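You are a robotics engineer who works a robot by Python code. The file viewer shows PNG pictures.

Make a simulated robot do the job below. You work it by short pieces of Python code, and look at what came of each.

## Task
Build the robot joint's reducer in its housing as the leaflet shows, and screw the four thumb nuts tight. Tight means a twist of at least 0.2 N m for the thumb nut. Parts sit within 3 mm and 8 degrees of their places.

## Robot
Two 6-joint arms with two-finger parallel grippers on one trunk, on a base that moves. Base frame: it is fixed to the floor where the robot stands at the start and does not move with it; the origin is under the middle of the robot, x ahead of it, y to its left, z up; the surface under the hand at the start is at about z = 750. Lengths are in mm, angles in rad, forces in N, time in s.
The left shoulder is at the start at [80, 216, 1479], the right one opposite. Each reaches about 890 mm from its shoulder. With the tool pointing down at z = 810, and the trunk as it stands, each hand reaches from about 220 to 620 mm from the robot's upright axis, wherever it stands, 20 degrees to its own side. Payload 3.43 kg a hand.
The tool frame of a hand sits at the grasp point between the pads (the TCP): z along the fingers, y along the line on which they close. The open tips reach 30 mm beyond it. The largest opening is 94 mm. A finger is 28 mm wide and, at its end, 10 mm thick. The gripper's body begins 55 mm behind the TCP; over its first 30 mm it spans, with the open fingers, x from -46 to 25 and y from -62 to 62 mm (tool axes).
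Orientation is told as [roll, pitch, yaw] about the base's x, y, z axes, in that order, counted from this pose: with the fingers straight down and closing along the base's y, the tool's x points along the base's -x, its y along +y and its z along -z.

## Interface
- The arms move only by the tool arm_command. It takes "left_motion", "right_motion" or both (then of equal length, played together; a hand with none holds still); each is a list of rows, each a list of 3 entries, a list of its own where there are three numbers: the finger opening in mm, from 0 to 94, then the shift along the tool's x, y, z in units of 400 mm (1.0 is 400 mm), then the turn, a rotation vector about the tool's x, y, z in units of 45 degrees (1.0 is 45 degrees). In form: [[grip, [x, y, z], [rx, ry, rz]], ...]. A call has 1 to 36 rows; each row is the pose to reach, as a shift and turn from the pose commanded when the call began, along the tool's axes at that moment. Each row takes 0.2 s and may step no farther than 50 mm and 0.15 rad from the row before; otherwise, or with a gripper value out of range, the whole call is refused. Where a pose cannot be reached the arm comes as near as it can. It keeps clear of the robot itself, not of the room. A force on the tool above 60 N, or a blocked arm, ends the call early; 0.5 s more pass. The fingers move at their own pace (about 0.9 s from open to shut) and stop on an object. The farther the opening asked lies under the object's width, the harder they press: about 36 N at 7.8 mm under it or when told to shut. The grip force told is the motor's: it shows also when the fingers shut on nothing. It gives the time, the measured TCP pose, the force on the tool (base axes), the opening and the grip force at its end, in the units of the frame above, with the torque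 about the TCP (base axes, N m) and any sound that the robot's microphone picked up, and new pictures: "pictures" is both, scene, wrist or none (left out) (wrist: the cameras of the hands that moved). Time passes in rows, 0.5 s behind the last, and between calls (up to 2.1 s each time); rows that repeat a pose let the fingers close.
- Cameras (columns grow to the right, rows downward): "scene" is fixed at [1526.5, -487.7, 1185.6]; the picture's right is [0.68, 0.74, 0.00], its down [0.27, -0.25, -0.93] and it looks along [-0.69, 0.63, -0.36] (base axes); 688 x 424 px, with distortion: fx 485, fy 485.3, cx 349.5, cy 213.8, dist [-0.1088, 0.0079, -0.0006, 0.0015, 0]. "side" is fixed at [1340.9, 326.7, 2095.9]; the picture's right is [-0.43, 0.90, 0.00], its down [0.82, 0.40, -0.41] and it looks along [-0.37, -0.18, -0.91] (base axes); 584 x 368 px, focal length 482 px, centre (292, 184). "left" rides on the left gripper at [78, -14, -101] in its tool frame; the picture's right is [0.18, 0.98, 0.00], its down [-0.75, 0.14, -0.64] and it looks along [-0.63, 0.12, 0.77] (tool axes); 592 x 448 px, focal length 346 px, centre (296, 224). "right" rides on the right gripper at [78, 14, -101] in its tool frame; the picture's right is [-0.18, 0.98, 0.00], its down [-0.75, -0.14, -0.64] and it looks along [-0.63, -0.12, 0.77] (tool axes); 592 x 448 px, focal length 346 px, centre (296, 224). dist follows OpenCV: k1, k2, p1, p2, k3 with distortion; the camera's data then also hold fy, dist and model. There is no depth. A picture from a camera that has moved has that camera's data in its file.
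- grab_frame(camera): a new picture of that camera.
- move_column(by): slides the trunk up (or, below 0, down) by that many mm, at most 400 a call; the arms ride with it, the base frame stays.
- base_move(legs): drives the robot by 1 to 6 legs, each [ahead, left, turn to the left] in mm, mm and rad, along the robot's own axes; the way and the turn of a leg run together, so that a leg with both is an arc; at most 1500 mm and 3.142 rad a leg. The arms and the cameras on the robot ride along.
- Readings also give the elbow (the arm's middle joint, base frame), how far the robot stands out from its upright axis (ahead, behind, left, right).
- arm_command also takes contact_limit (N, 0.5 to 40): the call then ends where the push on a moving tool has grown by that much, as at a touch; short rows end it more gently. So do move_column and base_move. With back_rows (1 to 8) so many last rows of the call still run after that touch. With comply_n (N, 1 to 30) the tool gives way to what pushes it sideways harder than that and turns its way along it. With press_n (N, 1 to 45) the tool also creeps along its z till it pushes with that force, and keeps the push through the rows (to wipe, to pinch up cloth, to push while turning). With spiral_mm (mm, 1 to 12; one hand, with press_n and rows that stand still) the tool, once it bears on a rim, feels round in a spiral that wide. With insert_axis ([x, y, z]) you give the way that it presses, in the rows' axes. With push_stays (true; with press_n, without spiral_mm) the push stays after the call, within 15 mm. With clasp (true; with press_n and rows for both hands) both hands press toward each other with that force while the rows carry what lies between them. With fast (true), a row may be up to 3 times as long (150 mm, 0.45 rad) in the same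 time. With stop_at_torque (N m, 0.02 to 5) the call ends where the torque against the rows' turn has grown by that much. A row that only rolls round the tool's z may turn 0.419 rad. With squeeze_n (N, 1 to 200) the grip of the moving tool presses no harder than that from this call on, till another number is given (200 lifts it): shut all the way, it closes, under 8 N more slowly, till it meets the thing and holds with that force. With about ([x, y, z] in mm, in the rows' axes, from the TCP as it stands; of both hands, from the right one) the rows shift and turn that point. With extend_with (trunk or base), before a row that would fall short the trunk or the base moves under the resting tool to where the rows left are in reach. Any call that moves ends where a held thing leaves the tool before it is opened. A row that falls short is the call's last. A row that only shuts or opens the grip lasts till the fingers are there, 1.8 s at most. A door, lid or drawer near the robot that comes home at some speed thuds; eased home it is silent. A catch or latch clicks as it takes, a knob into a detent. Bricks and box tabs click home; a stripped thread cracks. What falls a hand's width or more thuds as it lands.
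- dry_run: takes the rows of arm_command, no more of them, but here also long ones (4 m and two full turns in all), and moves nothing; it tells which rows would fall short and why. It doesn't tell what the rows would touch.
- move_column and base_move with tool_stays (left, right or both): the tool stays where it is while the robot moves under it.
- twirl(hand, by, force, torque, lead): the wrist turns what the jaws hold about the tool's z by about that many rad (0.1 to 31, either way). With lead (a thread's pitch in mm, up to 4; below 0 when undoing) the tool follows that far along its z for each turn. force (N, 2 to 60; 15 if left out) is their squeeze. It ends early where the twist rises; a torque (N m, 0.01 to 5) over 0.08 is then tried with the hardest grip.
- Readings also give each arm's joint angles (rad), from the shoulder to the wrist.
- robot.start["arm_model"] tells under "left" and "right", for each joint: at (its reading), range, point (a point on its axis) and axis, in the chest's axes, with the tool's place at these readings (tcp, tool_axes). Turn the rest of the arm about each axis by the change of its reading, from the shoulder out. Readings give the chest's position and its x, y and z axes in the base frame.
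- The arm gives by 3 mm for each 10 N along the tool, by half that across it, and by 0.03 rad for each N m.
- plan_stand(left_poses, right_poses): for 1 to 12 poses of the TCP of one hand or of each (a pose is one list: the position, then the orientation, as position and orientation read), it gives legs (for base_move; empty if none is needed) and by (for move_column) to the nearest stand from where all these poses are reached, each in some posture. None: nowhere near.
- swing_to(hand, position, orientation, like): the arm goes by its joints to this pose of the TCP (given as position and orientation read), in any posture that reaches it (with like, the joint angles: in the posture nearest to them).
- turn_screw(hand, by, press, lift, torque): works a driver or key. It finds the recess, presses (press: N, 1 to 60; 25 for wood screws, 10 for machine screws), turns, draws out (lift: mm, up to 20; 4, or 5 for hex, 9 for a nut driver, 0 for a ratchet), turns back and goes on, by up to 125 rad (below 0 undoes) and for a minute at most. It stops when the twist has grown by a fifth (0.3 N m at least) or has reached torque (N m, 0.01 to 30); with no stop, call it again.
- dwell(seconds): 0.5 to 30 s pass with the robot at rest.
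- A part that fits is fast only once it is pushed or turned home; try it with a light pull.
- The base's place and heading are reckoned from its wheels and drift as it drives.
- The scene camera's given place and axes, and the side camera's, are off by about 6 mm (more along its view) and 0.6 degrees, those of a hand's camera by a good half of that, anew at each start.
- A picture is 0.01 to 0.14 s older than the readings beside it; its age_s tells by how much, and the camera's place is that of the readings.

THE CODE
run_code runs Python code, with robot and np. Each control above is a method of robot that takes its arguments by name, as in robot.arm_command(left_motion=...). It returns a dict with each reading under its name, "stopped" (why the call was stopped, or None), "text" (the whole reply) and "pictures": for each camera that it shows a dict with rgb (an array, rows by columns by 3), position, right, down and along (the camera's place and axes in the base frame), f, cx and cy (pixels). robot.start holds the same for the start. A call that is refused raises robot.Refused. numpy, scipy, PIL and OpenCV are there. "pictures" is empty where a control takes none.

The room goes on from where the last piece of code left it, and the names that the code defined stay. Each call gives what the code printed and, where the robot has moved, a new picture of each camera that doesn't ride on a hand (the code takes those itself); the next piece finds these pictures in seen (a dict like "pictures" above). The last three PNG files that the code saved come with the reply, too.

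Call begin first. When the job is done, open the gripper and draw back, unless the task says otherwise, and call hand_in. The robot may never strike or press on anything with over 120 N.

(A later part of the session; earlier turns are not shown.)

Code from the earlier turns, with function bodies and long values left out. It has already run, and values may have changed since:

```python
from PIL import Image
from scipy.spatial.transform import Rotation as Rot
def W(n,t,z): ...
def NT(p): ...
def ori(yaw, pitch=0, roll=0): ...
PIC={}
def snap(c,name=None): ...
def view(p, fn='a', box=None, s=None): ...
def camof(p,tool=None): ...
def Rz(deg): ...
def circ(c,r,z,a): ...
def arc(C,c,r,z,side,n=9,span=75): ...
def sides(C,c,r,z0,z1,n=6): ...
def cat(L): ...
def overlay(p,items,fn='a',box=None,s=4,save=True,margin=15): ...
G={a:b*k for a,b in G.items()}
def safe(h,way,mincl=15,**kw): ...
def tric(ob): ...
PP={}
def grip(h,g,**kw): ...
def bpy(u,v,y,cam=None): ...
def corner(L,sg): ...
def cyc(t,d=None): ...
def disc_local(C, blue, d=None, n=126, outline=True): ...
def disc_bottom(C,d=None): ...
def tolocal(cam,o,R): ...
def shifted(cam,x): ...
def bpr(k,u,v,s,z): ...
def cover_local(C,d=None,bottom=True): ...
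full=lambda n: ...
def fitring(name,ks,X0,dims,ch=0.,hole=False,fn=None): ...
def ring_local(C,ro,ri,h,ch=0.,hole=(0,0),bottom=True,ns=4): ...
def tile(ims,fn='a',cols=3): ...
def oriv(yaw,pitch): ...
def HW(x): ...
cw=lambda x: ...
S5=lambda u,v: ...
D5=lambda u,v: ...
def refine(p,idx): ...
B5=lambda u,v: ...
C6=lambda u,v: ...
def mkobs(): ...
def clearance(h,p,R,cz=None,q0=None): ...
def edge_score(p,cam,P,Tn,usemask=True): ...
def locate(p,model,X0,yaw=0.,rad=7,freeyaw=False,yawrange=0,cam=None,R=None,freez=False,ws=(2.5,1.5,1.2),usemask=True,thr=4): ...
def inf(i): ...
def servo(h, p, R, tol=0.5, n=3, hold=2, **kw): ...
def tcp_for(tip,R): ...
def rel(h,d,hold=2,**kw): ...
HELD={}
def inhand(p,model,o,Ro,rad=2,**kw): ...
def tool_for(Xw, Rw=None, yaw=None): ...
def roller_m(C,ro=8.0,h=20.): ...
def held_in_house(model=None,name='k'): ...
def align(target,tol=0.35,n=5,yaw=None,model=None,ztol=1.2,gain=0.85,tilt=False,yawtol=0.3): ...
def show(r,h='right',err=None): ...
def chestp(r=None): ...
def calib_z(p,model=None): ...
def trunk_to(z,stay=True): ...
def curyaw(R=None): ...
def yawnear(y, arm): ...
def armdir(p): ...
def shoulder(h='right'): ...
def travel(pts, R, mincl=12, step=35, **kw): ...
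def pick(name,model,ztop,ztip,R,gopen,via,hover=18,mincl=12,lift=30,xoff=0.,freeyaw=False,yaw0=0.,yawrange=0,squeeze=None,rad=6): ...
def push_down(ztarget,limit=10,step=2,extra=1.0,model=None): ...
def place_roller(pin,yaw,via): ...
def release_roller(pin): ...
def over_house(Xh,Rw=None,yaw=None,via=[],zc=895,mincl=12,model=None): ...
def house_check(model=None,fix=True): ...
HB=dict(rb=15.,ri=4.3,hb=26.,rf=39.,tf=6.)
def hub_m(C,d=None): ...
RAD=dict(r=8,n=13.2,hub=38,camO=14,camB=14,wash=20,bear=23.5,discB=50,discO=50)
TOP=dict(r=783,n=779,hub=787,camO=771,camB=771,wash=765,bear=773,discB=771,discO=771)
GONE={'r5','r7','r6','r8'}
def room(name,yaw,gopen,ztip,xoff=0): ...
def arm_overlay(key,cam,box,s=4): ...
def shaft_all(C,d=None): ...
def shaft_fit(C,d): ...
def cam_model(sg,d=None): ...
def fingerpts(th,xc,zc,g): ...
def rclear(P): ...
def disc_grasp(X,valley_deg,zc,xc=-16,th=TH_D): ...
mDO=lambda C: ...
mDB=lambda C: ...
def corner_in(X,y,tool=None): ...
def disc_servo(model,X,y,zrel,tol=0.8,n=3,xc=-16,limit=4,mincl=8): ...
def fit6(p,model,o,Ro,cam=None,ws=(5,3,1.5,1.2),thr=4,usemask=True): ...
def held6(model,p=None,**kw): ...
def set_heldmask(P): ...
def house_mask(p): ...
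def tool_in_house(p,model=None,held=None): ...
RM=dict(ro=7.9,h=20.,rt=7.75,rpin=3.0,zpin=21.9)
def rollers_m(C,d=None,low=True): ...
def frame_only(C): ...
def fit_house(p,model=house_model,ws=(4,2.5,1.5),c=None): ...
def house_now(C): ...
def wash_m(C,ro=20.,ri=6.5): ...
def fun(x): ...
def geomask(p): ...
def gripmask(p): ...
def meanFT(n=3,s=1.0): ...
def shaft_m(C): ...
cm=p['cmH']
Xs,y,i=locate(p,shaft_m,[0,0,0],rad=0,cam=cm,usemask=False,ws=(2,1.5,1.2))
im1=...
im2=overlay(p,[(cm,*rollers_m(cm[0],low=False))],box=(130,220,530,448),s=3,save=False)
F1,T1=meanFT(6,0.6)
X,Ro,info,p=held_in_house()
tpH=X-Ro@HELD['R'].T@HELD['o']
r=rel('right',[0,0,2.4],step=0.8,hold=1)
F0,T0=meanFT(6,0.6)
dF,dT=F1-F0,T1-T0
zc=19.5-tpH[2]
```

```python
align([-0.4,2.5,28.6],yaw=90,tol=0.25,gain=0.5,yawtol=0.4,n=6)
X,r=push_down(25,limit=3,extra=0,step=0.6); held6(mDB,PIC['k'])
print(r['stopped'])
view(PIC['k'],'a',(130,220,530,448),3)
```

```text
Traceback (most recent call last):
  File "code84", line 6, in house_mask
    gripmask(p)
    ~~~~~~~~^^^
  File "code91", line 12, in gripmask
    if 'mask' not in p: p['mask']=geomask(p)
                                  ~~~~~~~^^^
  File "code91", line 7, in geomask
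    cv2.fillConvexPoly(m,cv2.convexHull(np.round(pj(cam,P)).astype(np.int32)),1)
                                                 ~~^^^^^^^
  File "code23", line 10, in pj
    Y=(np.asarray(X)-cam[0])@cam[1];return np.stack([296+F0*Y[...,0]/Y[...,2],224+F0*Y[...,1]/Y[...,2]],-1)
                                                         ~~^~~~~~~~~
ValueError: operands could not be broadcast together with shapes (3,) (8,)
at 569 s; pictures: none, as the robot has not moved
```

```python
import types
p=PIC['k'];print({k:(v if np.isscalar(v) else type(v)) for k,v in p.items()})
def gnames(c):
    import dis
    s={i.argval for i in dis.get_instructions(c) if i.opname=='LOAD_GLOBAL'}
    for k in c.co_consts:
        if isinstance(k,types.CodeType): s|=gnames(k)
    return s
def used_globals():
    U={}
    for n,fn in list(globals().items()):
        if isinstance(fn,types.FunctionType) and fn.__globals__ is globals():
            for g_ in gnames(fn.__code__):
                if g_ in globals() and not callable(globals()[g_]) and not isinstance(globals()[g_],types.ModuleType): U.setdefault(g_,[]).append(n)
    return U
U_=used_globals();print({k:v[:3] for k,v in U_.items()})
```

```text
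{'position': <class 'numpy.ndarray'>, 'right': <class 'numpy.ndarray'>, 'down': <class 'numpy.ndarray'>, 'along': <class 'numpy.ndarray'>, 'f': 346.4, 'cx': 296.0, 'cy': 224.0, 'age_s': 0.026, 'rgb': <class 'numpy.ndarray'>, 'tcp': <class 'tuple'>, 'fk': <class 'tuple'>, 'cmd': <class 'tuple'>, 'r': <class 'dict'>, 'h': 'right'}
{'R0': ['rpy2R', 'R2rpy', 'ori'], 'ST': ['upd', 'pose', 'snap'], 'N': ['W', 'NT'], 'Z': ['W', 'planar', 'armclear'], 'T': ['W', 'NT'], 'PIC': ['snap', 'tric', 'bpr'], 'CMD': ['snap', 'resync', 'path'], 'CAM': ['snap', 'leafpose'], 'robot': ['snap', 'drive_to', 'path'], 'LN': ['leafpose'], 'LC': ['leafpose'], 'LO': ['leafpose', 'rect'], 'LU': ['leafpose', 'rect'], 'LV': ['leafpose', 'rect'], 'LOG': ['note_left'], 'AM': ['fk', 'shoulder', 'ik'], 'L2': ['planar'], 'L1': ['planar'], 'parts': ['evalstand', 'evalS'], 'OBS': ['evalstand'], 'KD': ['armclear', 'clearance'], 'TH': ['drive_to'], 'CH': ['shoulder', 'fkpose', 'chestp'], 'HIST': ['path'], 'GR': ['path', 'grip'], 'HY': ['show', 'inH', 'HW'], 'HE': ['camof', 'rough', 'setHE'], 'F0': ['pj', 'bpc', 'tric'], 'G': ['pinxy', 'postxy', 'house_model'], 'obs': ['rough'], 'HO': ['inH', 'HW'], 'p': ['fun'], 'src': ['he'], 'ps': ['he'], 'c0': ['he'], 'HE0': ['he', 'he_solve', 'setHE'], 'CZ': ['chestp', 'trunk_to', 'calib_z'], 'D': ['cyc', 'disc_local', 'disc_bottom'], 'CV': ['cover_local'], 'xC': ['cw'], 'K': ['refine'], 'HELD': ['tool_for', 'held_in_house', 'align'], 'PP': ['pick', 'room'], 'ROLL': ['release_roller'], 'HB': ['hub_m'], 'TOP': ['room'], 'GONE': ['room'], 'RAD': ['room'], 'PEGS': ['room'], 'SH': ['shaft_all'], 'CM': ['cam_model', 'mO', 'mB'], 'RM': ['rollers_m']}
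at 569 s; pictures: none, as the robot has not moved
```

```python
F0=346.4
held6(mDB)
align([-0.4,2.5,28.6],yaw=90,tol=0.25,gain=0.5,yawtol=0.4,n=6)
X,r=push_down(25,limit=3,extra=0,step=0.6); held6(mDB,PIC['k'])
print(r['stopped'])
view(PIC['k'],'a',(130,220,530,448),3)
```

```text
in hand [26.2  -0.35 18.06] turned [ 0.02 -0.   -0.  ] corner [-15.78  -0.08  -6.5 ] {'n': 220, 'N': 248, 'med': 0.18, 'inl': 0.95}
  e [0.24 0.01 0.05] eyaw 0.09 tilt [-0.08  0.34] {'n': 87, 'N': 428, 'med': 0.26, 'inl': 0.77}
right NT [762.  103.1 835. ] rpy [  0.1 -21.9 -68.8] F(H) [ 0.1 -0.9 -1.2] Tq [-0.03, 0.01, 0.04] w 83.6 g 35.6 {}
 now [-0.11  3.27 26.29] {'n': 114, 'N': 428, 'med': 0.21, 'inl': 0.75}
 in hand [26.21 -0.36 18.06] turned [ 0.    0.01 -0.01] corner [-15.8   -0.09  -6.5 ] {'n': 213, 'N': 248, 'med': 0.17, 'inl': 0.96}
None
at 571 s; pictures: scene, side, a.png
```

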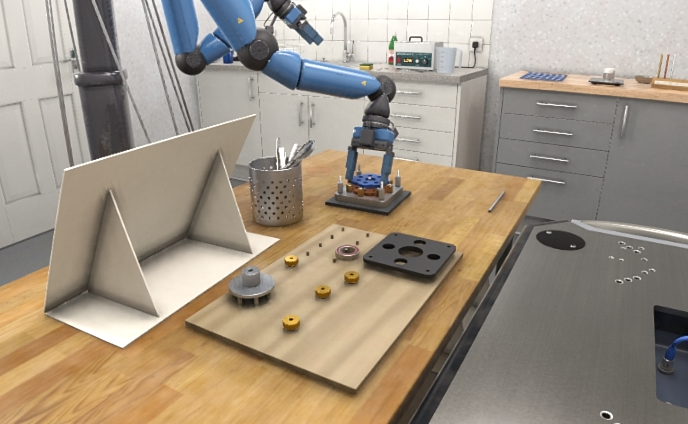

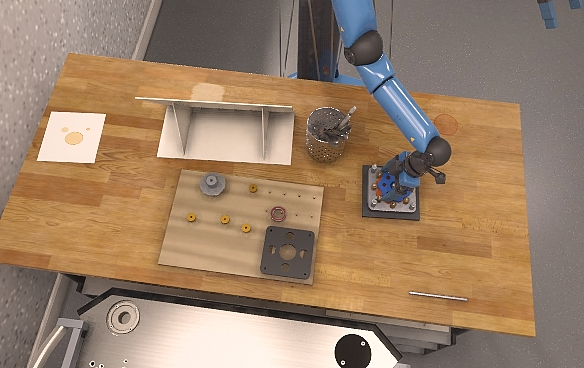

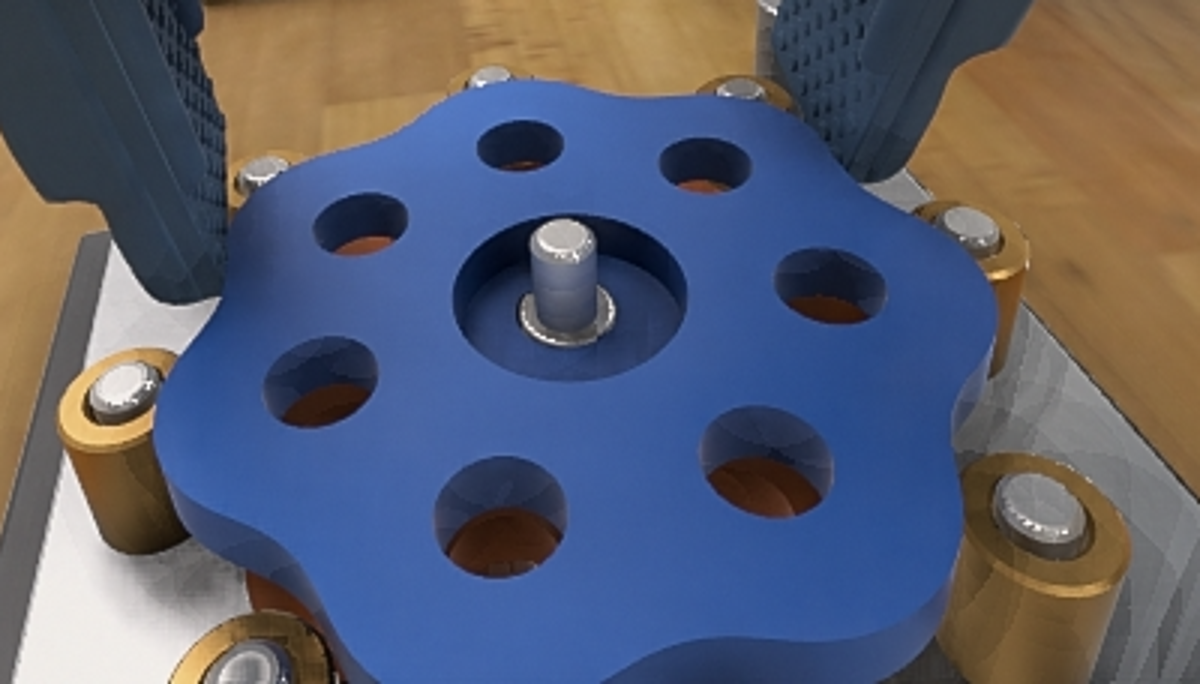

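```python
X,r=push_down(18.3,limit=3,extra=0,step=0.8); held6(mDB,PIC['k'])
print(r['stopped'])
view(PIC['k'],'a',(130,220,530,448),3)
```

```text
right NT [761.5 102.6 828. ] rpy [  0.  -21.9 -68.7] F(H) [-0.3 -1.4  1.3] Tq [-0.02, 0.02, 0.01] w 83.6 g 35.9 {'stopped': 'stopped in row 9 (right hand'}
 now [-0.26  3.12 19.51] {'n': 138, 'N': 428, 'med': 0.31, 'inl': 0.75}
 in hand [26.22 -0.35 18.02] turned [-0.    0.    0.02] corner [-15.82  -0.08  -6.54] {'n': 206, 'N': 248, 'med': 0.19, 'inl': 0.94}
stopped in row 9 (right hand): the force on the tool changed by as much as was asked; the commanded pose now lies on the row's line, as far along as the tool got
at 573 s; pictures: scene, side, a.png
```

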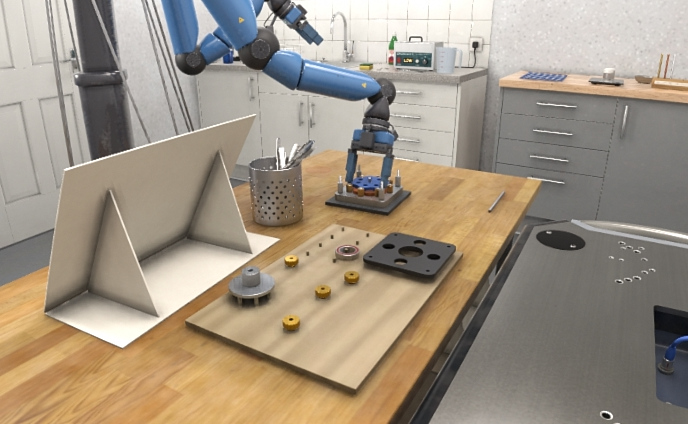

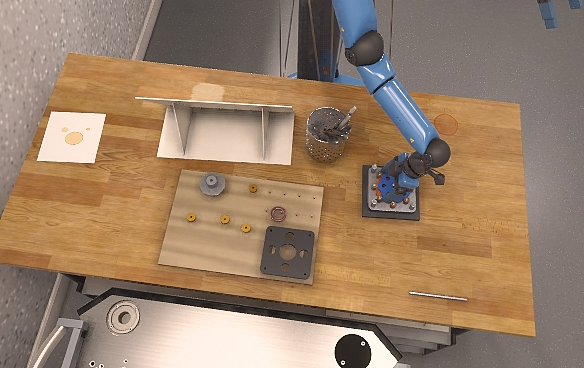

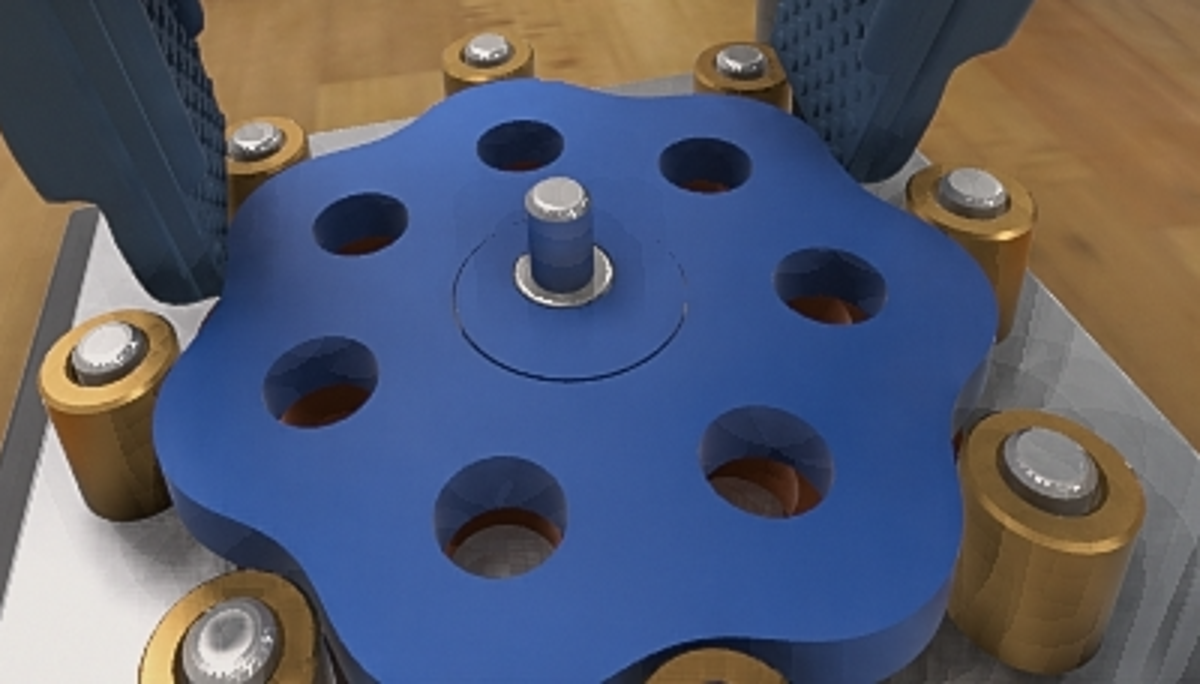

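```python
rel('right',[0,0,0.6],quiet=True)
r=grip('right',88);show(r);set_heldmask(None)
r=rel('right',[0,0,12],step=3,contact_limit=5);assert not r['stopped']
r=rel('right',[0,0,45],step=10)
p=snap('right','k');tpH,RtH,cm,info=tool_in_house(p);print(inf(info))
o,Ro,i=fit6(p,mDB,np.array([0,3,19.]),Rz(90),cam=cm);print(o.round(2),np.degrees(Rot.from_matrix(Ro).as_rotvec()).round(2),inf(i))
view(p,'a',(130,150,530,448),3)
```

```text
right NT [761.3 102.4 828.6] rpy [  0.1 -21.9 -68.8] F(H) [ 0.   0.  -0.3] Tq [-0.02, 0.0, -0.04] w 87.6 g 0.1 {}
right NT [762.2 101.7 841. ] rpy [  0.1 -21.9 -68.8] F(H) [ 0.4 -0.1  0.1] Tq [-0.01, -0.02, -0.02] w 87.6 g 0.0 {}
right NT [761.9 101.4 886.9] rpy [  0.1 -21.9 -68.8] F(H) [ 0.  -0.4  0.1] Tq [-0.01, 0.01, -0.01] w 87.6 g 0.0 {}
{'n': 215, 'N': 428, 'med': 0.27, 'inl': 0.8}
[-0.38  3.16 19.54] [-0.09 -0.42 90.02] {'n': 143, 'N': 248, 'med': 0.19, 'inl': 0.94}
at 578 s; pictures: scene, side, a.png
```

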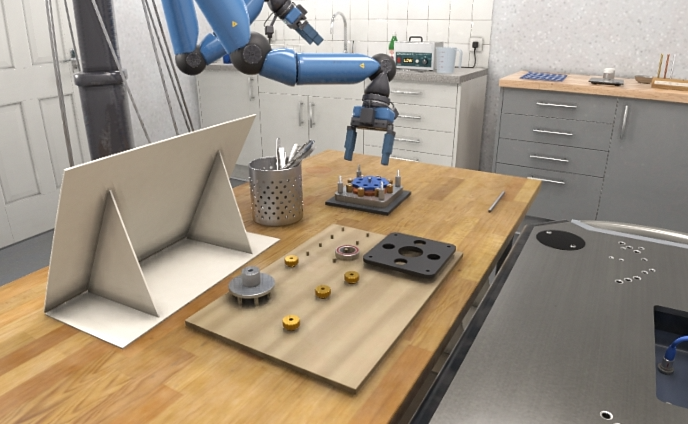

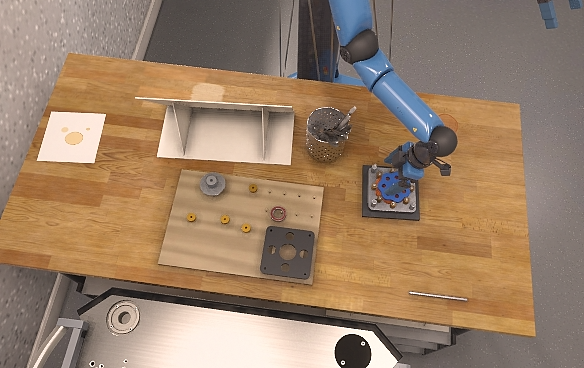

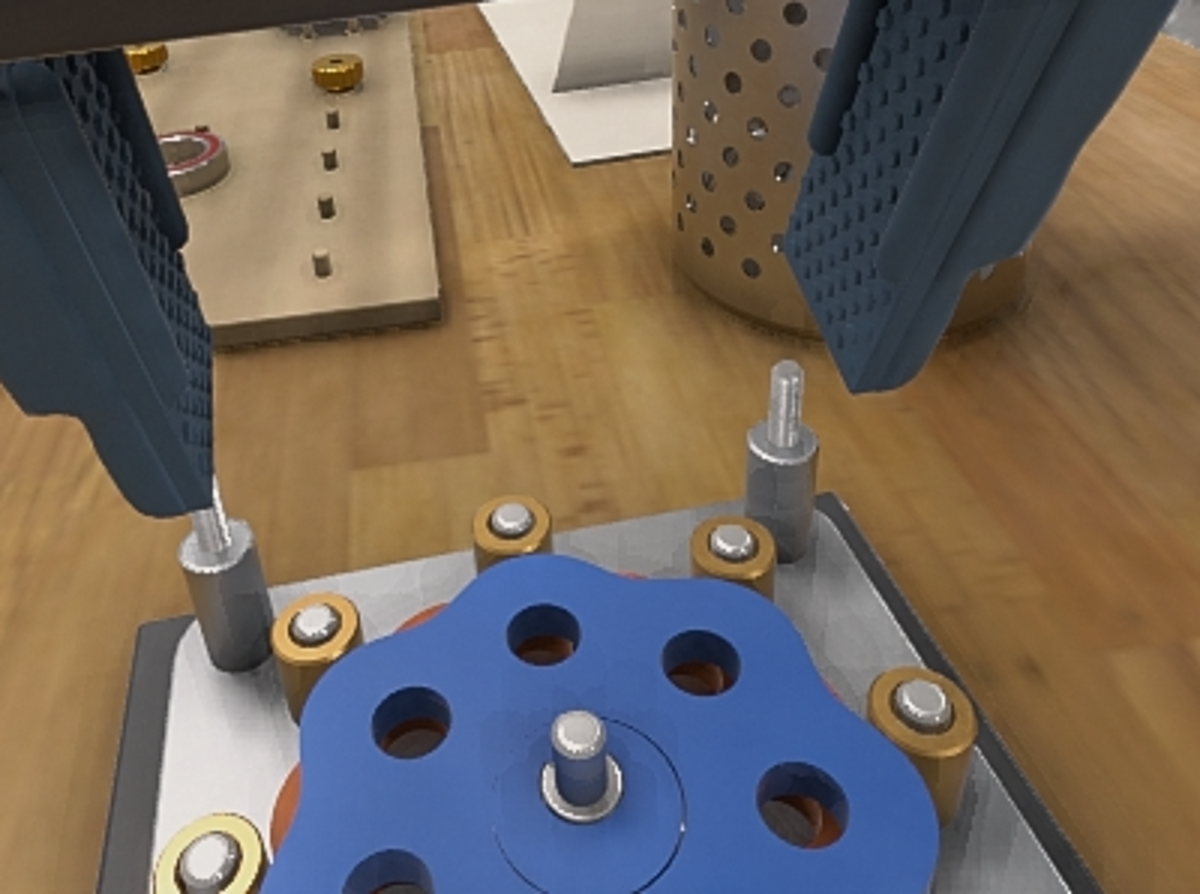

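```python
print(HB,{k:NT(v).round(1) for k,v in PP.items()},GONE,TOP,RAD)
print([ (j['range']) for j in robot.start['arm_model']['right']['joints']] if 'joints' in robot.start['arm_model']['right'] else robot.start['arm_model']['right'])
```

```text
{'rb': 15, 'ri': 4.5, 'hb': 24, 'rf': 38, 'tf': 5.5} {'r2': array([ 830.2, -474.3,  783. ]), 'r3': array([ 810.3, -263.3,  783. ]), 'r4': array([ 818.5, -165. ,  783. ]), 'r6': array([ 871.3, -310.6,  783. ]), 'r7': array([ 889.8, -112.4,  782.7]), 'r8': array([ 930.9, -403.2,  783. ]), 'n2': array([ 923.6, -458.7,  775.9]), 'n3': array([ 917.5, -360.8,  776.7]), 'n4': array([ 935.4, -295.2,  777.3]), 'hub': array([ 814. , -416.4,  809.5]), 'camO': array([ 825.3, -338.4,  771. ]), 'camB': array([ 871. , -446.6,  771. ]), 'wash': array([ 885.1, -403.9,  765. ]), 'bear': array([ 878.4, -209.6,  774.8]), 'discB': array([1003.1, -449.7,  771. ]), 'discO': array([1005.5, -317.5,  771. ]), 'cover': array([ 991.7, -165.8,  777.7]), 'chole': array([1048.8, -222.4,  778.2]), 'chole2': array([ 935.8, -222.4,  777.8]), 'g0': array([ 809.1, -245.8,  769.8]), 'g1': array([ 808.6, -200.7,  769.4]), 'g4': array([ 869.2, -246.2,  769.8]), 'g5': array([ 869.8, -201. ,  770.1]), 'standfoot': array([ 699. , -281. ,  753.6]), 'r1': array([ 792.9, -479.9,  783. ]), 'r5': array([ 811.2, -110.7,  783.3]), 'n1': array([ 808.5, -295.8,  777.2])} {'r6', 'camO', 'camB', 'discB', 'r2', 'r8', 'wash', 'r7', 'discO', 'r3', 'r4', 'r1', 'r5'} {'r': 783, 'n': 779, 'hub': 787, 'camO': 771, 'camB': 771, 'wash': 765, 'bear': 773, 'discB': 771, 'discO': 771} {'r': 8, 'n': 13.2, 'hub': 38, 'camO': 14, 'camB': 14, 'wash': 20, 'bear': 23.5, 'discB': 50, 'discO': 50}
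{'at': [-0.10123, 0.39689, 0.0, 1.5879, 0.0, -1.98479, 0.10123], 'range': [[-1.8675, 1.8675], [-1.15192, 2.16421], [0.0, 0.0], [0.03491, 2.56563], [-2.86234, 2.86234], [-2.00713, 2.00713], [-3.00197, 3.00197]], 'point': [[79.6, -215.7, 102.1], [79.7, -215.7, 0.2], [121.5, -211.4, -100.0], [253.1, -198.0, -319.7], [360.4, -187.1, -312.7], [557.1, -167.2, -225.8], [557.1, -167.2, -295.8]], 'axis': [[0.0002, 0.0, -1.0], [0.1011, -0.9949, 0.0], [0.0, 0.0, 0.0], [0.1011, -0.9949, 0.0], [0.9108, 0.0925, 0.4024], [0.1011, -0.9949, 0.0], [0.0002, 0.0, -1.0]], 'slides': [False, False, False, False, False, False, False], 'tcp': [557.2, -167.2, -430.8], 'tool_axes': [[-1.0, 0.0, -0.0002], [0.0, 1.0, 0.0], [0.0002, 0.0, -1.0]]}
at 578 s; pictures: none, as the robot has not moved
```

```python
print(np.degrees(armdir(PP['hub'])) if abs(armdir(PP['hub']))<7 else armdir(PP['hub']))
for pitch in (25,):
  for yaw in range(-170,171,20):
    Rr=ori(yaw,pitch);out=[]
    for cz in (1505,1450,1400):
        tp_=PP['hub']+[0,0,-9]-Rr@[0,0,20]
        ad=armdir(tp_);q0=np.array([-1,0.6,0,0.9,0,-1.5,0.])
        best=None
        for q7 in (-2,0,2):
            q0[6]=q7;e,c,q=clearance('right',tp_,Rr,cz,q0)
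            if best is None or e<best[0]: best=(e,c,q)
        e,c,q=best;out.append((cz,e,min(c.values()),min(c,key=c.get)))
    print(pitch,yaw,out,q.round(2))
```

```text
-15.11640868181849
25 -170 [(1505, np.float64(58.6), 87, 'hand'), (1450, np.float64(28.5), 82, 'fore'), (1400, np.float64(3.5), 68, 'fore')] [ 1.36  0.86  0.    0.22 -0.15 -1.48  2.82]
25 -150 [(1505, np.float64(48.7), 93, 'fore'), (1450, np.float64(18.0), 81, 'fore'), (1400, np.float64(0.0), 33, 'fore')] [ 1.3   0.69  0.    0.54 -0.26 -1.59  2.52]
25 -130 [(1505, np.float64(34.2), 87, 'fore'), (1450, np.float64(2.5), 77, 'fore'), (1400, np.float64(0.0), 2, 'fore')] [ 1.26  0.55  0.    0.8  -0.36 -1.6   2.21]
25 -110 [(1505, np.float64(16.2), 77, 'fore'), (1450, np.float64(0.0), 20, 'fore'), (1400, np.float64(0.0), -27, 'fore')] [ 1.23  0.43  0.    1.   -0.42 -1.56  1.88]
25 -90 [(1505, np.float64(0.0), 47, 'fore'), (1450, np.float64(0.0), -7, 'fore'), (1400, np.float64(0.0), -42, 'fore')] [ 1.23  0.31  0.    1.18 -0.44 -1.47  1.55]
25 -70 [(1505, np.float64(0.0), 10, 'fore'), (1450, np.float64(0.0), -25, 'fore'), (1400, np.float64(0.0), -43, 'fore')] [ 1.24  0.21  0.    1.32 -0.4  -1.36  1.19]
25 -50 [(1505, np.float64(0.0), -11, 'fore'), (1450, np.float64(0.0), -35, 'fore'), (1400, np.float64(0.0), -42, 'fore')] [ 1.29  0.13  0.    1.43 -0.31 -1.24  0.8 ]
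25 -30 [(1505, np.float64(0.0), -24, 'fore'), (1450, np.float64(0.0), -42, 'fore'), (1400, np.float64(0.0), -42, 'fore')] [ 1.36  0.08  0.    1.49 -0.15 -1.16  0.35]
25 -10 [(1505, np.float64(0.0), -32, 'fore'), (1450, np.float64(0.0), -42, 'fore'), (1400, np.float64(0.0), -43, 'fore')] [ 1.45  0.07  0.    1.5   0.05 -1.14 -0.12]
25 10 [(1505, np.float64(0.0), -5, 'fore'), (1450, np.float64(0.0), -42, 'fore'), (1400, np.float64(0.0), -42, 'fore')] [ 1.53  0.1   0.    1.46  0.24 -1.19 -0.59]
25 30 [(1505, np.float64(0.0), -7, 'fore'), (1450, np.float64(0.0), -43, 'fore'), (1400, np.float64(0.0), -41, 'fore')] [ 1.59  0.17  0.    1.38  0.36 -1.3  -1.01]
25 50 [(1505, np.float64(0.0), 1, 'fore'), (1450, np.float64(0.0), -39, 'fore'), (1400, np.float64(0.0), -43, 'fore')] [ 1.62  0.26  0.    1.25  0.43 -1.42 -1.38]
25 70 [(1505, np.float64(6.6), 3, 'fore'), (1450, np.float64(0.0), -25, 'fore'), (1400, np.float64(0.0), -43, 'fore')] [ 1.63  0.37  0.    1.09  0.43 -1.52 -1.72]
25 90 [(1505, np.float64(25.7), 23, 'fore'), (1450, np.float64(0.0), 2, 'fore'), (1400, np.float64(0.0), -31, 'fore')] [ 1.61  0.49  0.    0.9   0.39 -1.59 -2.05]
25 110 [(1505, np.float64(42.1), 43, 'fore'), (1450, np.float64(11.0), 36, 'fore'), (1400, np.float64(0.0), -7, 'fore')] [ 1.57  0.62  0.    0.68  0.31 -1.6  -2.37]
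25 130 [(1505, np.float64(54.4), 62, 'fore'), (1450, np.float64(24.1), 53, 'fore'), (1400, np.float64(0.0), 32, 'fore')] [ 1.53  0.79  0.    0.35  0.21 -1.52 -2.68]
25 150 [(1505, np.float64(61.6), 78, 'fore'), (1450, np.float64(31.7), 67, 'fore'), (1400, np.float64(6.8), 56, 'fore')] [ 1.47  0.86  0.    0.22  0.09 -1.49 -2.95]
25 170 [(1505, np.float64(79.6), 97, 'hand'), (1450, np.float64(60.3), 93, 'fore'), (1400, np.float64(51.9), 89, 'fore')] [ 1.35  0.94  0.    0.03 -0.08 -1.39 -3.  ]
at 578 s; pictures: none, as the robot has not moved
```

```python
rel('right',[0,0,25],quiet=True)
trunk_to(1485)
Rh=ori(-97,25)
tph=PP['hub']+[0,0,45]-Rh@[0,0,20]
print(NT(tph), clearance('right',tph,Rh))
r=travel([W(860,-20,915),W(860,-260,905),tph],Rh,g=60,mincl=15);show(r)
p=snap('right','h0');view(p,'a')
```

```text
trunk 1483.9 1482.8 None [760.5 101.5 911.4]
[ 817.642 -408.801  872.663] (np.float64(0.0), {'upper': 117, 'fore': 37, 'wrist': 120, 'hand': 90, 'cam': 196}, array([ 1.227,  0.38 ,  0.   ,  0.979, -0.442, -1.404,  1.715]))
right NT [ 818.1 -408.   872.1] rpy [ -0.1 -24.6 -96.8] F(H) [-0.1 -0.5 -0. ] Tq [0.0, 0.01, 0.01] w 59.5 g 0.1 {}
at 584 s; pictures: scene, side, a.png
```

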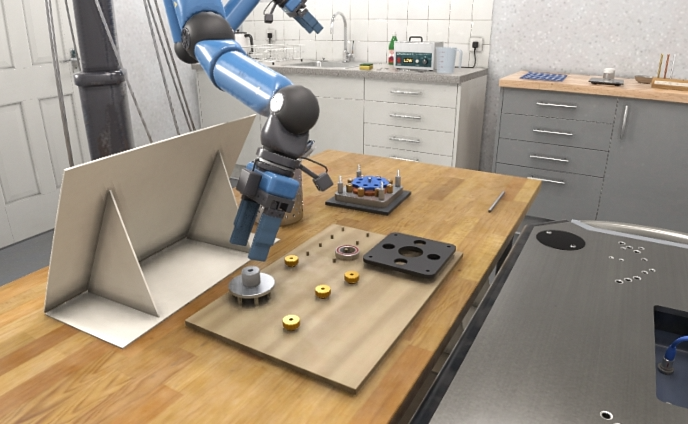

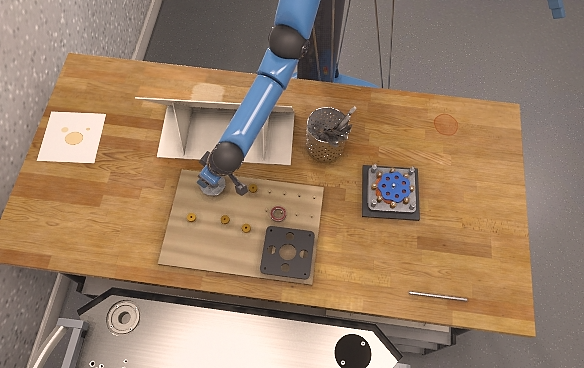

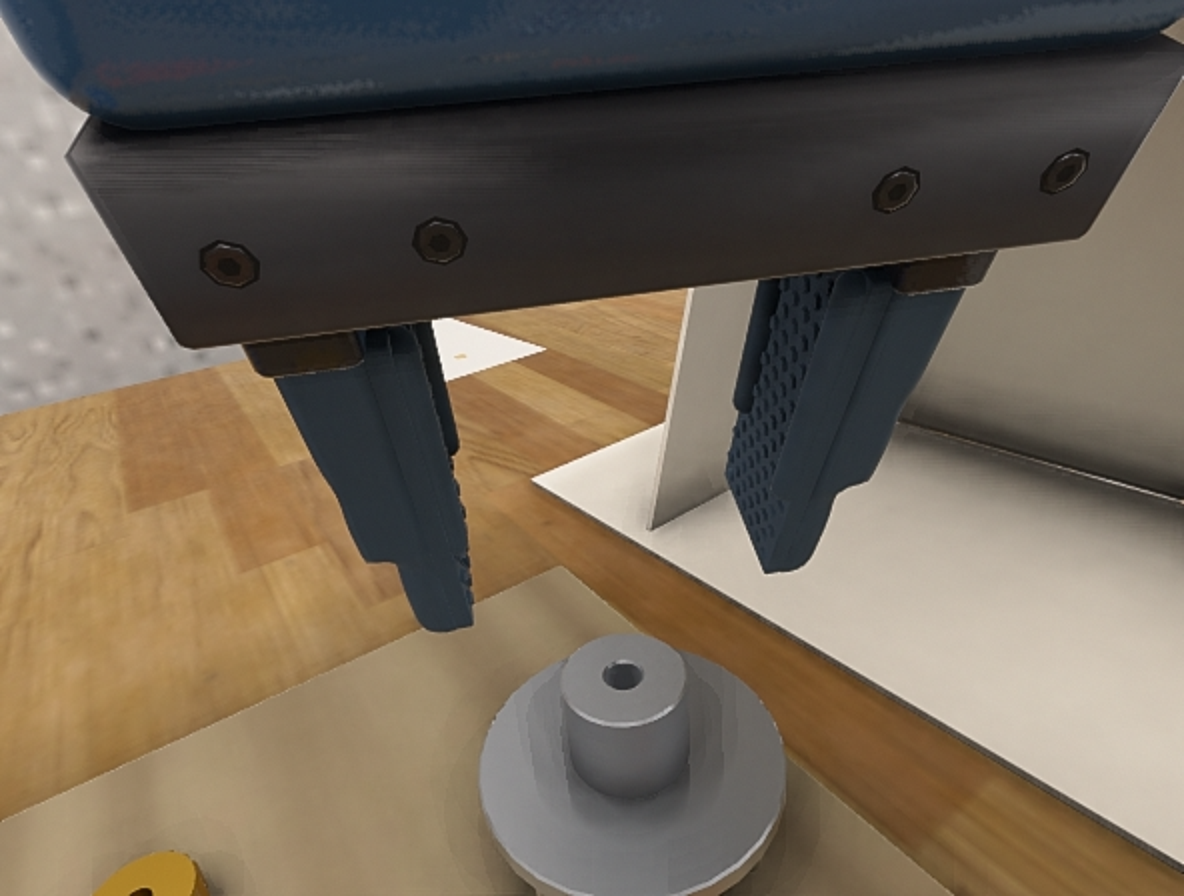

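```python
X,y,i=locate(p,hub_m,PP['hub'],rad=5,freez=True);print(NT(X).round(1),inf(i))
ch=Rz(-97)@[-1,0,0]
r=safe('right',[(tph+ch*45+[0,0,-25],Rh)],step=15,hold=2,quiet=True)
p=snap('right','h1');X,y,i=locate(p,hub_m,PP['hub'],rad=5,freez=True);print(NT(X).round(1),inf(i))
overlay(p,i['items'],'a',s=6,margin=40)
```

```text
[ 813.8 -415.5  810.9] {'n': 66, 'N': 95, 'med': 0.28, 'inl': 0.82}
[ 814.9 -416.   812.1] {'n': 83, 'N': 95, 'med': 0.41, 'inl': 0.72}
at 585 s; pictures: scene, side, a.png
```

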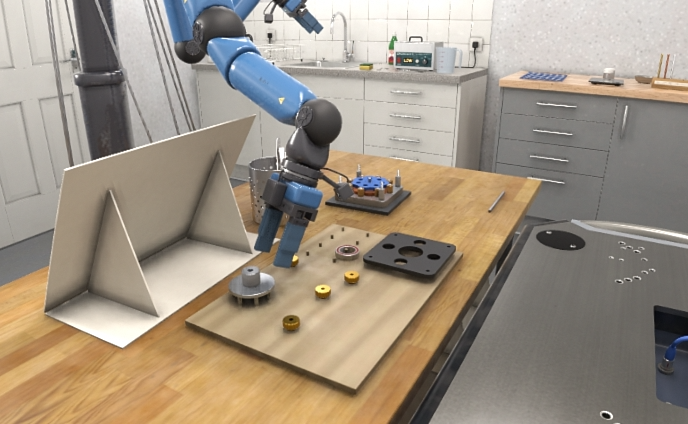

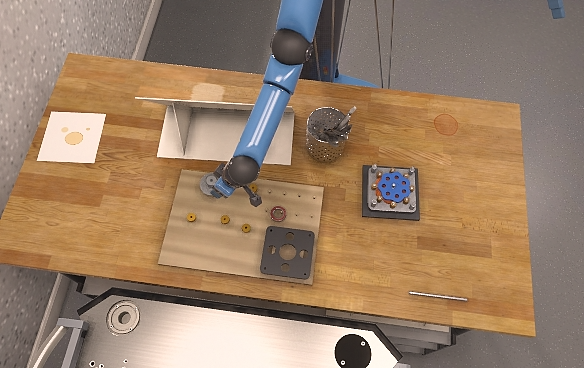

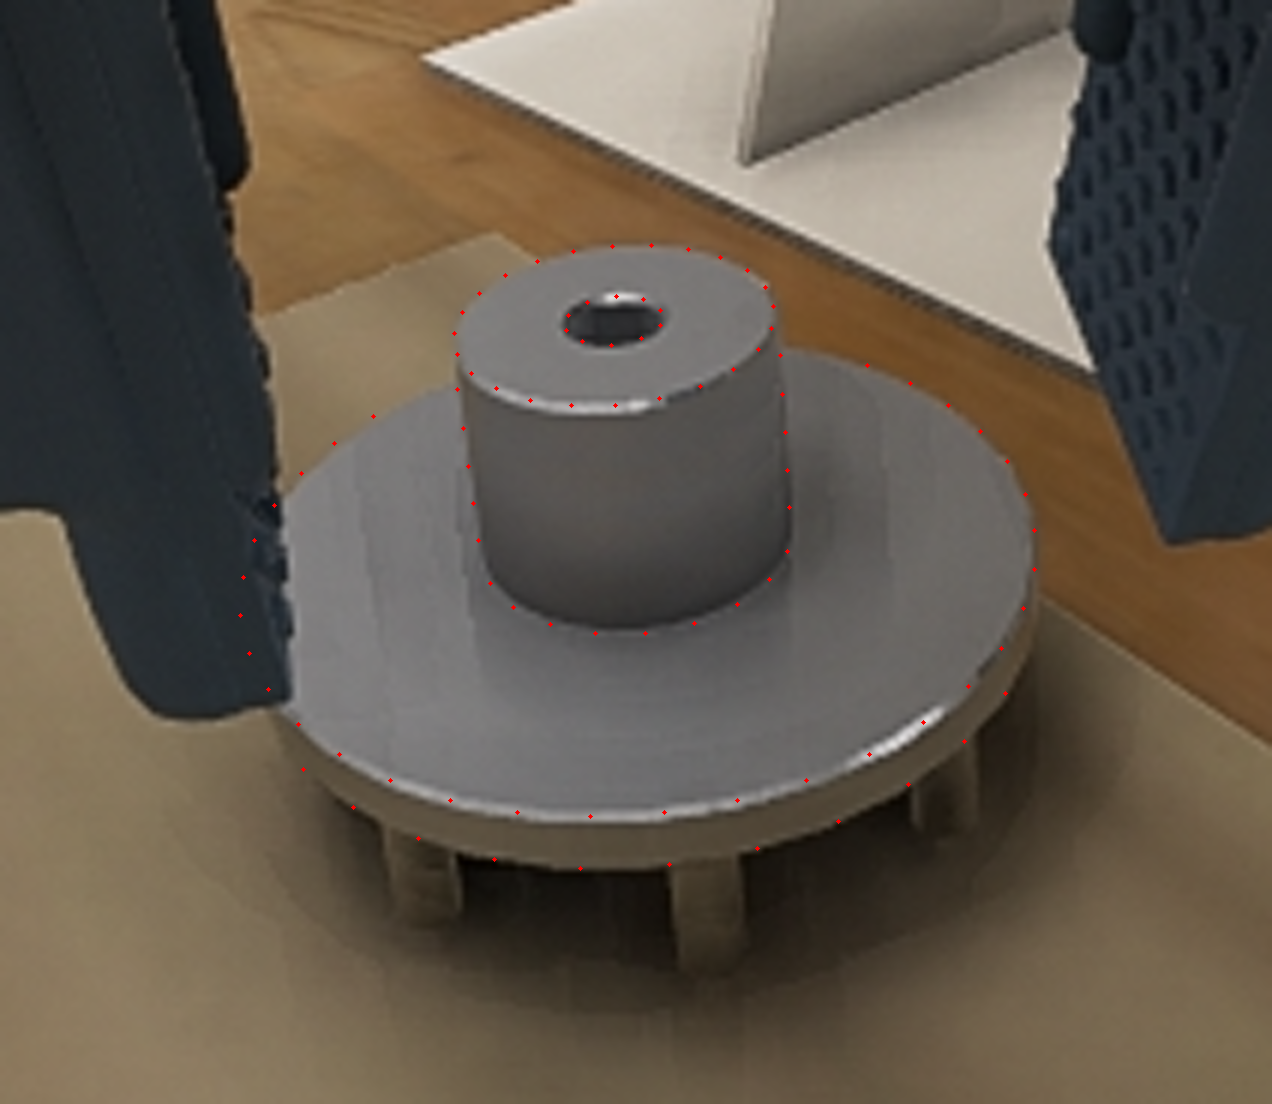

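```python
HB2=dict(rb=15.,ri=4.5,hb=23.6,rf=38.,tf=5.5,Rp=31.,rp=3.,L=17.5)
def hub_pins(C,d=None,n=6,tips=False):
    d=d or HB2;L=[];zb=-d['hb']-d['tf'];a0=np.arctan2(C[1],C[0])
    for k in range(7):
        a=k*2*np.pi/7;c=d['Rp']*np.array([np.cos(a),np.sin(a)])
        P,Tn=sides(C,c,d['rp'],zb-d['L']+2.0,zb-3,n)
        if tips:
            P2,T2=arc(C,c,d['rp']-0.6,zb-d['L'],'near',3,40);P=np.vstack([P,P2]);Tn=np.vstack([Tn,T2])
        s=(zb-P[:,2])/(C[2]-P[:,2]);Q=P+(C-P)*s[:,None]
        hid=np.hypot(Q[:,0],Q[:,1])<d['rf']+1.0
        P=P.copy();P[hid]=C+(P[hid]-C)*0+[0,0,0]+(np.array([0,0,1e4]))  # far outside the picture
        L.append((P,Tn))
    return cat(L)
def hub_body(C,d=None):
    d=d or HB2;c=np.zeros(2)
    return cat([arc(C,c,d['rb']-.3,-.2,'far',13,85),circ(c,d['ri'],0.,full(10)),sides(C,c,d['rb'],-d['hb']*.9,-d['hb']*.2,5),arc(C,c,d['rb'],-d['hb'],'near',9,70),
       arc(C,c,d['rf']-.2,-d['hb']-.2,'far',25,90),arc(C,c,d['rf'],-d['hb']-d['tf'],'near',17,72)])
cam=camof(p)
# rough phase from the picture
for u,v in [(425,900),(708,930),(945,805)]:
    pass
sc_=[]
for yw in np.arange(0,51.4,0.5):
    cm=tolocal(cam,X,Rz(yw));P,Tn=hub_pins(cm[0]);ok=P[:,2]<1e3
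    sc_.append((edge_score(p,cm,P[ok],Tn[ok],True),yw))
print(sorted(sc_)[::-1][:6])
yw=max(sc_)[1];cm=tolocal(cam,X,Rz(yw));P,Tn=hub_pins(cm[0],tips=True);ok=P[:,2]<1e3
overlay(p,[(cm,P[ok],Tn[ok]),(cm,*hub_body(cm[0]))],'a',s=6,margin=30)
```

```text
[(np.float32(5.4687285), np.float64(31.5)), (np.float32(5.441531), np.float64(32.0)), (np.float32(5.1023088), np.float64(31.0)), (np.float32(4.777003), np.float64(32.5)), (np.float32(4.3283453), np.float64(30.5)), (np.float32(3.684227), np.float64(33.0))]
at 585 s; pictures: a.png
```

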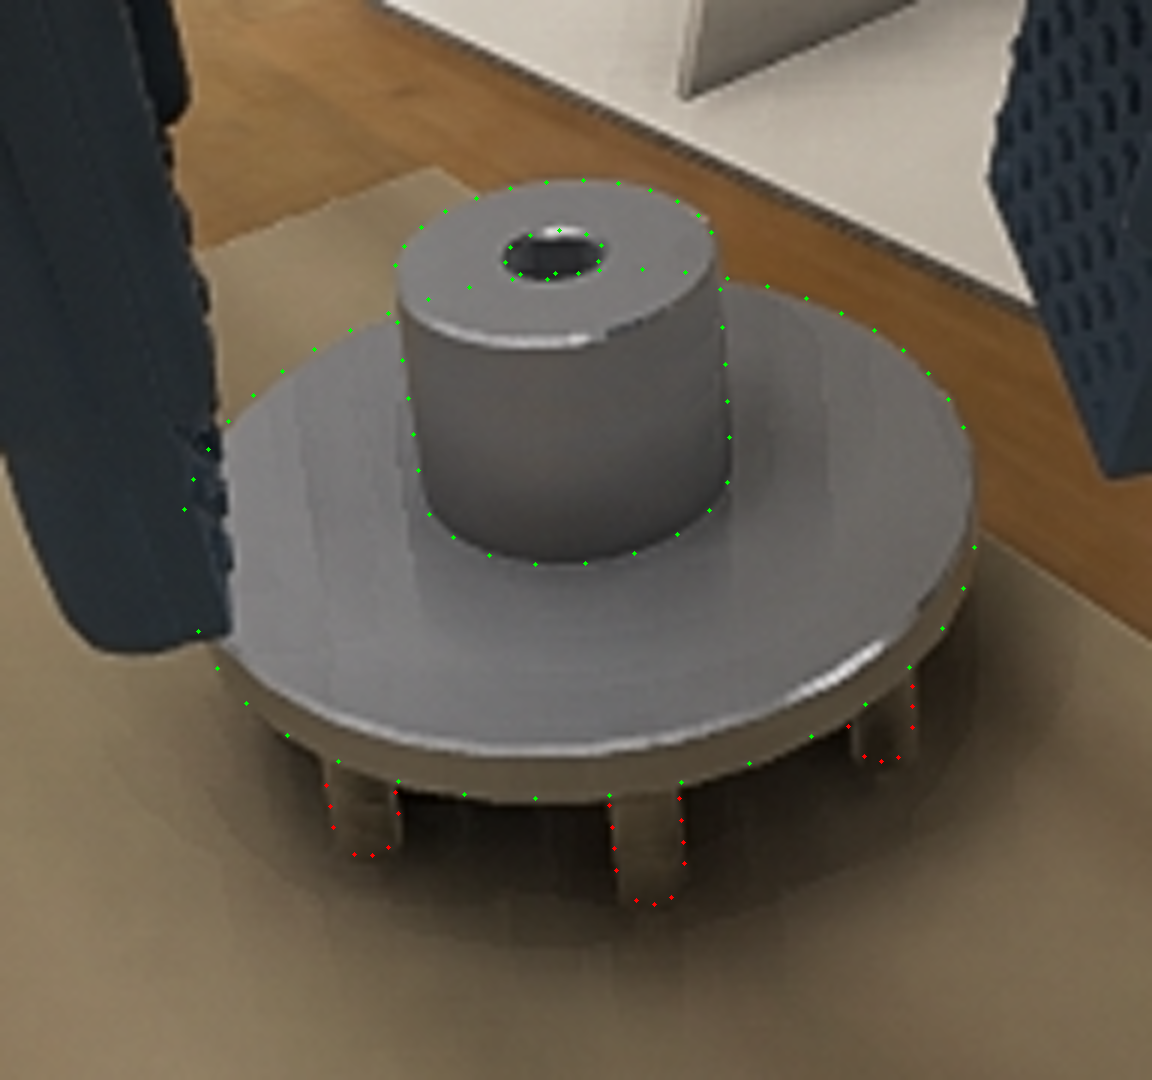

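```python
def hub_raw(C,d=None):
    d=d or HB2;L=[hub_body(C,d)];zb=-d['hb']-d['tf']
    for k in range(7):
        a=k*2*np.pi/7;c=d['Rp']*np.array([np.cos(a),np.sin(a)]);L.append(sides(C,c,d['rp'],zb-d['L']+2.0,zb-3,9))
    return cat(L)
def mk_hub(C0,pins=True):
    P,Tn=hub_raw(C0);d=HB2;zb=-d['hb']-d['tf'];ok=np.ones(len(P),bool);ispin=P[:,2]<zb-1
    s=(zb-P[:,2])/(C0[2]-P[:,2]);Q=P+(C0-P)*s[:,None];ok&=~(ispin&(np.hypot(Q[:,0],Q[:,1])<d['rf']+1.2))
    if not pins: ok&=~ispin
    fl=(np.hypot(P[:,0],P[:,1])>30)&~ispin
    for z in np.linspace(-d['hb']+1,0,12):
        s=(z-P[:,2])/(C0[2]-P[:,2]);Q=P+(C0-P)*s[:,None];ok&=~(fl&(np.hypot(Q[:,0],Q[:,1])<d['rb']+1.2))
    return lambda C,d=None:tuple(a[ok] for a in hub_raw(C,d))
def loc_hub(p,X,yw,**kw):
    cam=kw.get('cam') or camof(p);m=mk_hub(tolocal(cam,X,kw.get('R',np.eye(3))@Rz(yw))[0]);return locate(p,m,X,yw,freeyaw=True,**kw)
X,yw,i=loc_hub(PIC['h1'],X,31.6,rad=1.4,freez=True);print(NT(X).round(1),yw,inf(i))
Xhub=X.copy();Xhub[2]=811
oH=np.array([-1.8,-0.2,15.5])
tpg=Xhub-Rh@oH
print(clearance('right',tpg,Rh))
r=safe('right',[(tpg+[0,0,32],Rh)],step=15,hold=2,quiet=True,g=50)
p=snap('right','h2');X,yw2,i=loc_hub(p,Xhub,yw,rad=3,freez=True);print(NT(X).round(1),yw2,inf(i),'fk-cmd',(p['fk'][0]-p['cmd'][0]).round(1))
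overlay(p,i['items'],'a',s=5,margin=40)
```

```text
[ 815.2 -415.3  812.4] 31.31058601669097 {'n': 90, 'N': 97, 'med': 0.24, 'inl': 0.92}
(np.float64(0.0), {'upper': 121, 'fore': 34, 'wrist': 131, 'hand': 110, 'cam': 188}, array([ 1.224,  0.486,  0.   ,  0.636, -0.471, -1.192,  1.825]))
[ 814.8 -415.7  812. ] 31.067723823061826 {'n': 62, 'N': 82, 'med': 0.26, 'inl': 0.95} fk-cmd [-0.7 -1.7  0.3]
at 586 s; pictures: scene, side, a.png
```

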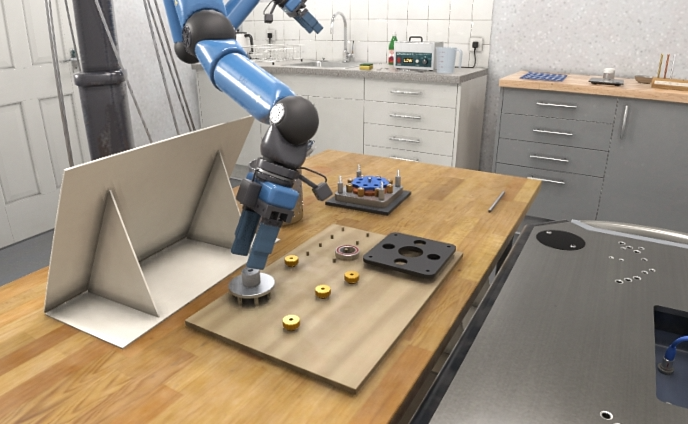

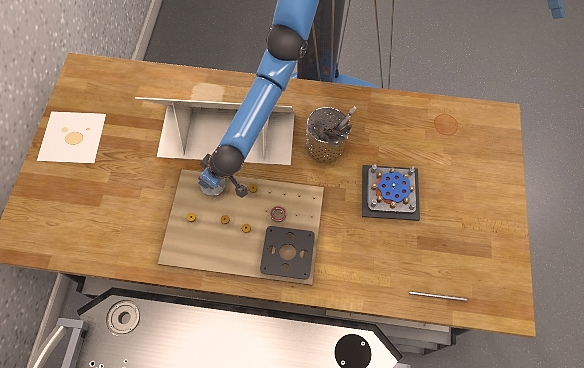

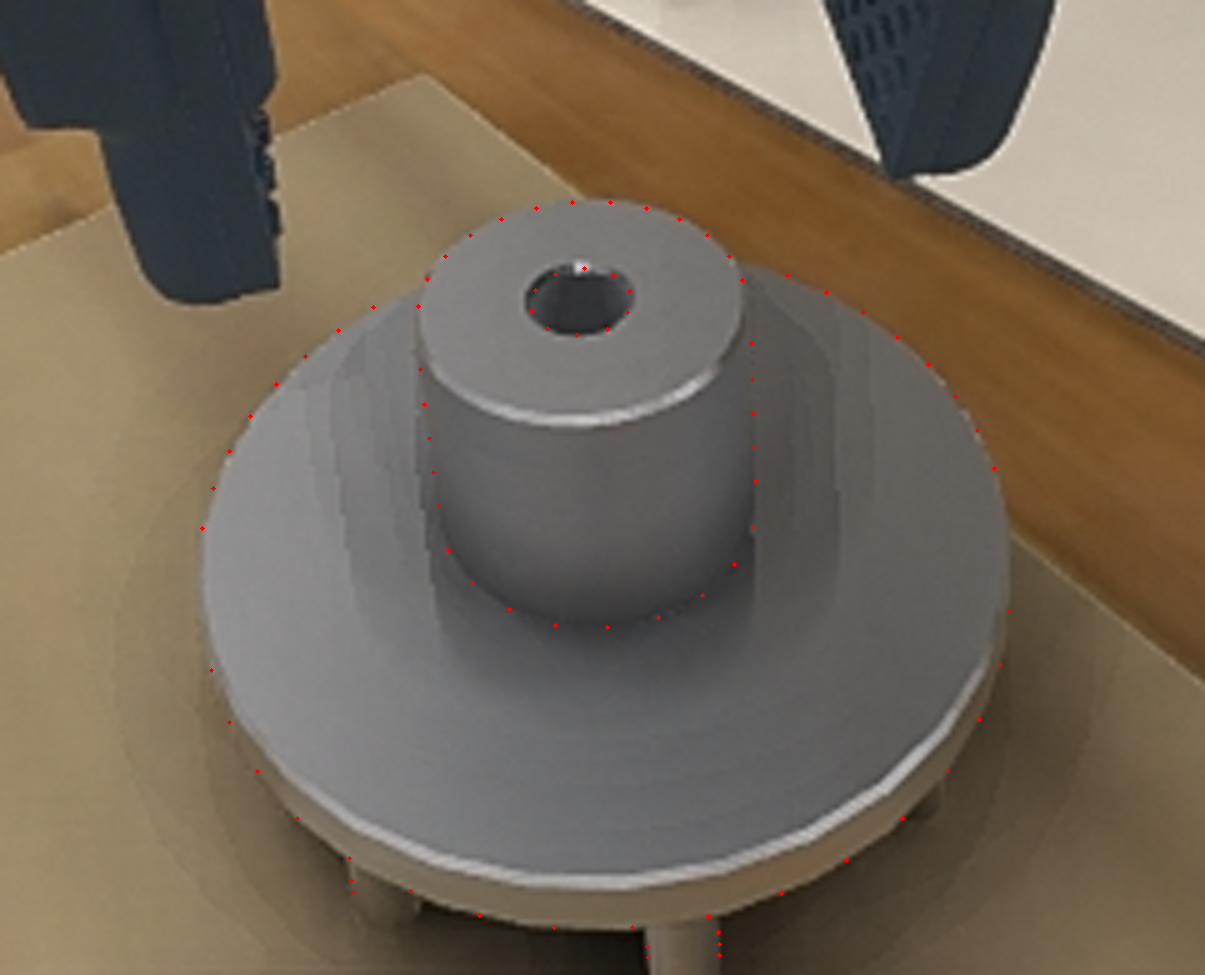

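```python
Xhub=X.copy();fe=p['fk'][0]-p['cmd'][0]
r=safe('right',[(Xhub-Rh@oH-0.7*fe+[0,0,2],Rh)],step=5,hold=2,contact_limit=4);assert not r['stopped']
for it in range(3):
    p=snap('right','h3');X,yw2,i=loc_hub(p,Xhub,yw,rad=1.4,freez=True);tp,Rt=p['fk'];o=Rt.T@(X-tp);e=Rt@(o-oH);print(o.round(2),round(yw2,2),inf(i))
    if abs((o-oH)[1])<0.5 and np.linalg.norm(e)<1.3: break
    r=rel('right',e*0.8,step=2,contact_limit=4,quiet=True)
overlay(p,i['items'],'a',s=4,margin=50)
```

```text
right NT [ 820.5 -407.2  828.1] rpy [  0.  -24.9 -96.9] F(H) [-0.2 -0.  -0.2] Tq [-0.01, 0.0, 0.01] w 49.6 g 0.0 {}
[-2.17 -1.34 17.76] 31.13 {'n': 66, 'N': 90, 'med': 0.17, 'inl': 0.97}
[-0.76  0.52 15.63] 31.49 {'n': 65, 'N': 90, 'med': 0.22, 'inl': 0.85}
[-1.74 -0.17 15.44] 31.45 {'n': 65, 'N': 90, 'med': 0.2, 'inl': 0.89}
at 590 s; pictures: scene, side, a.png
```

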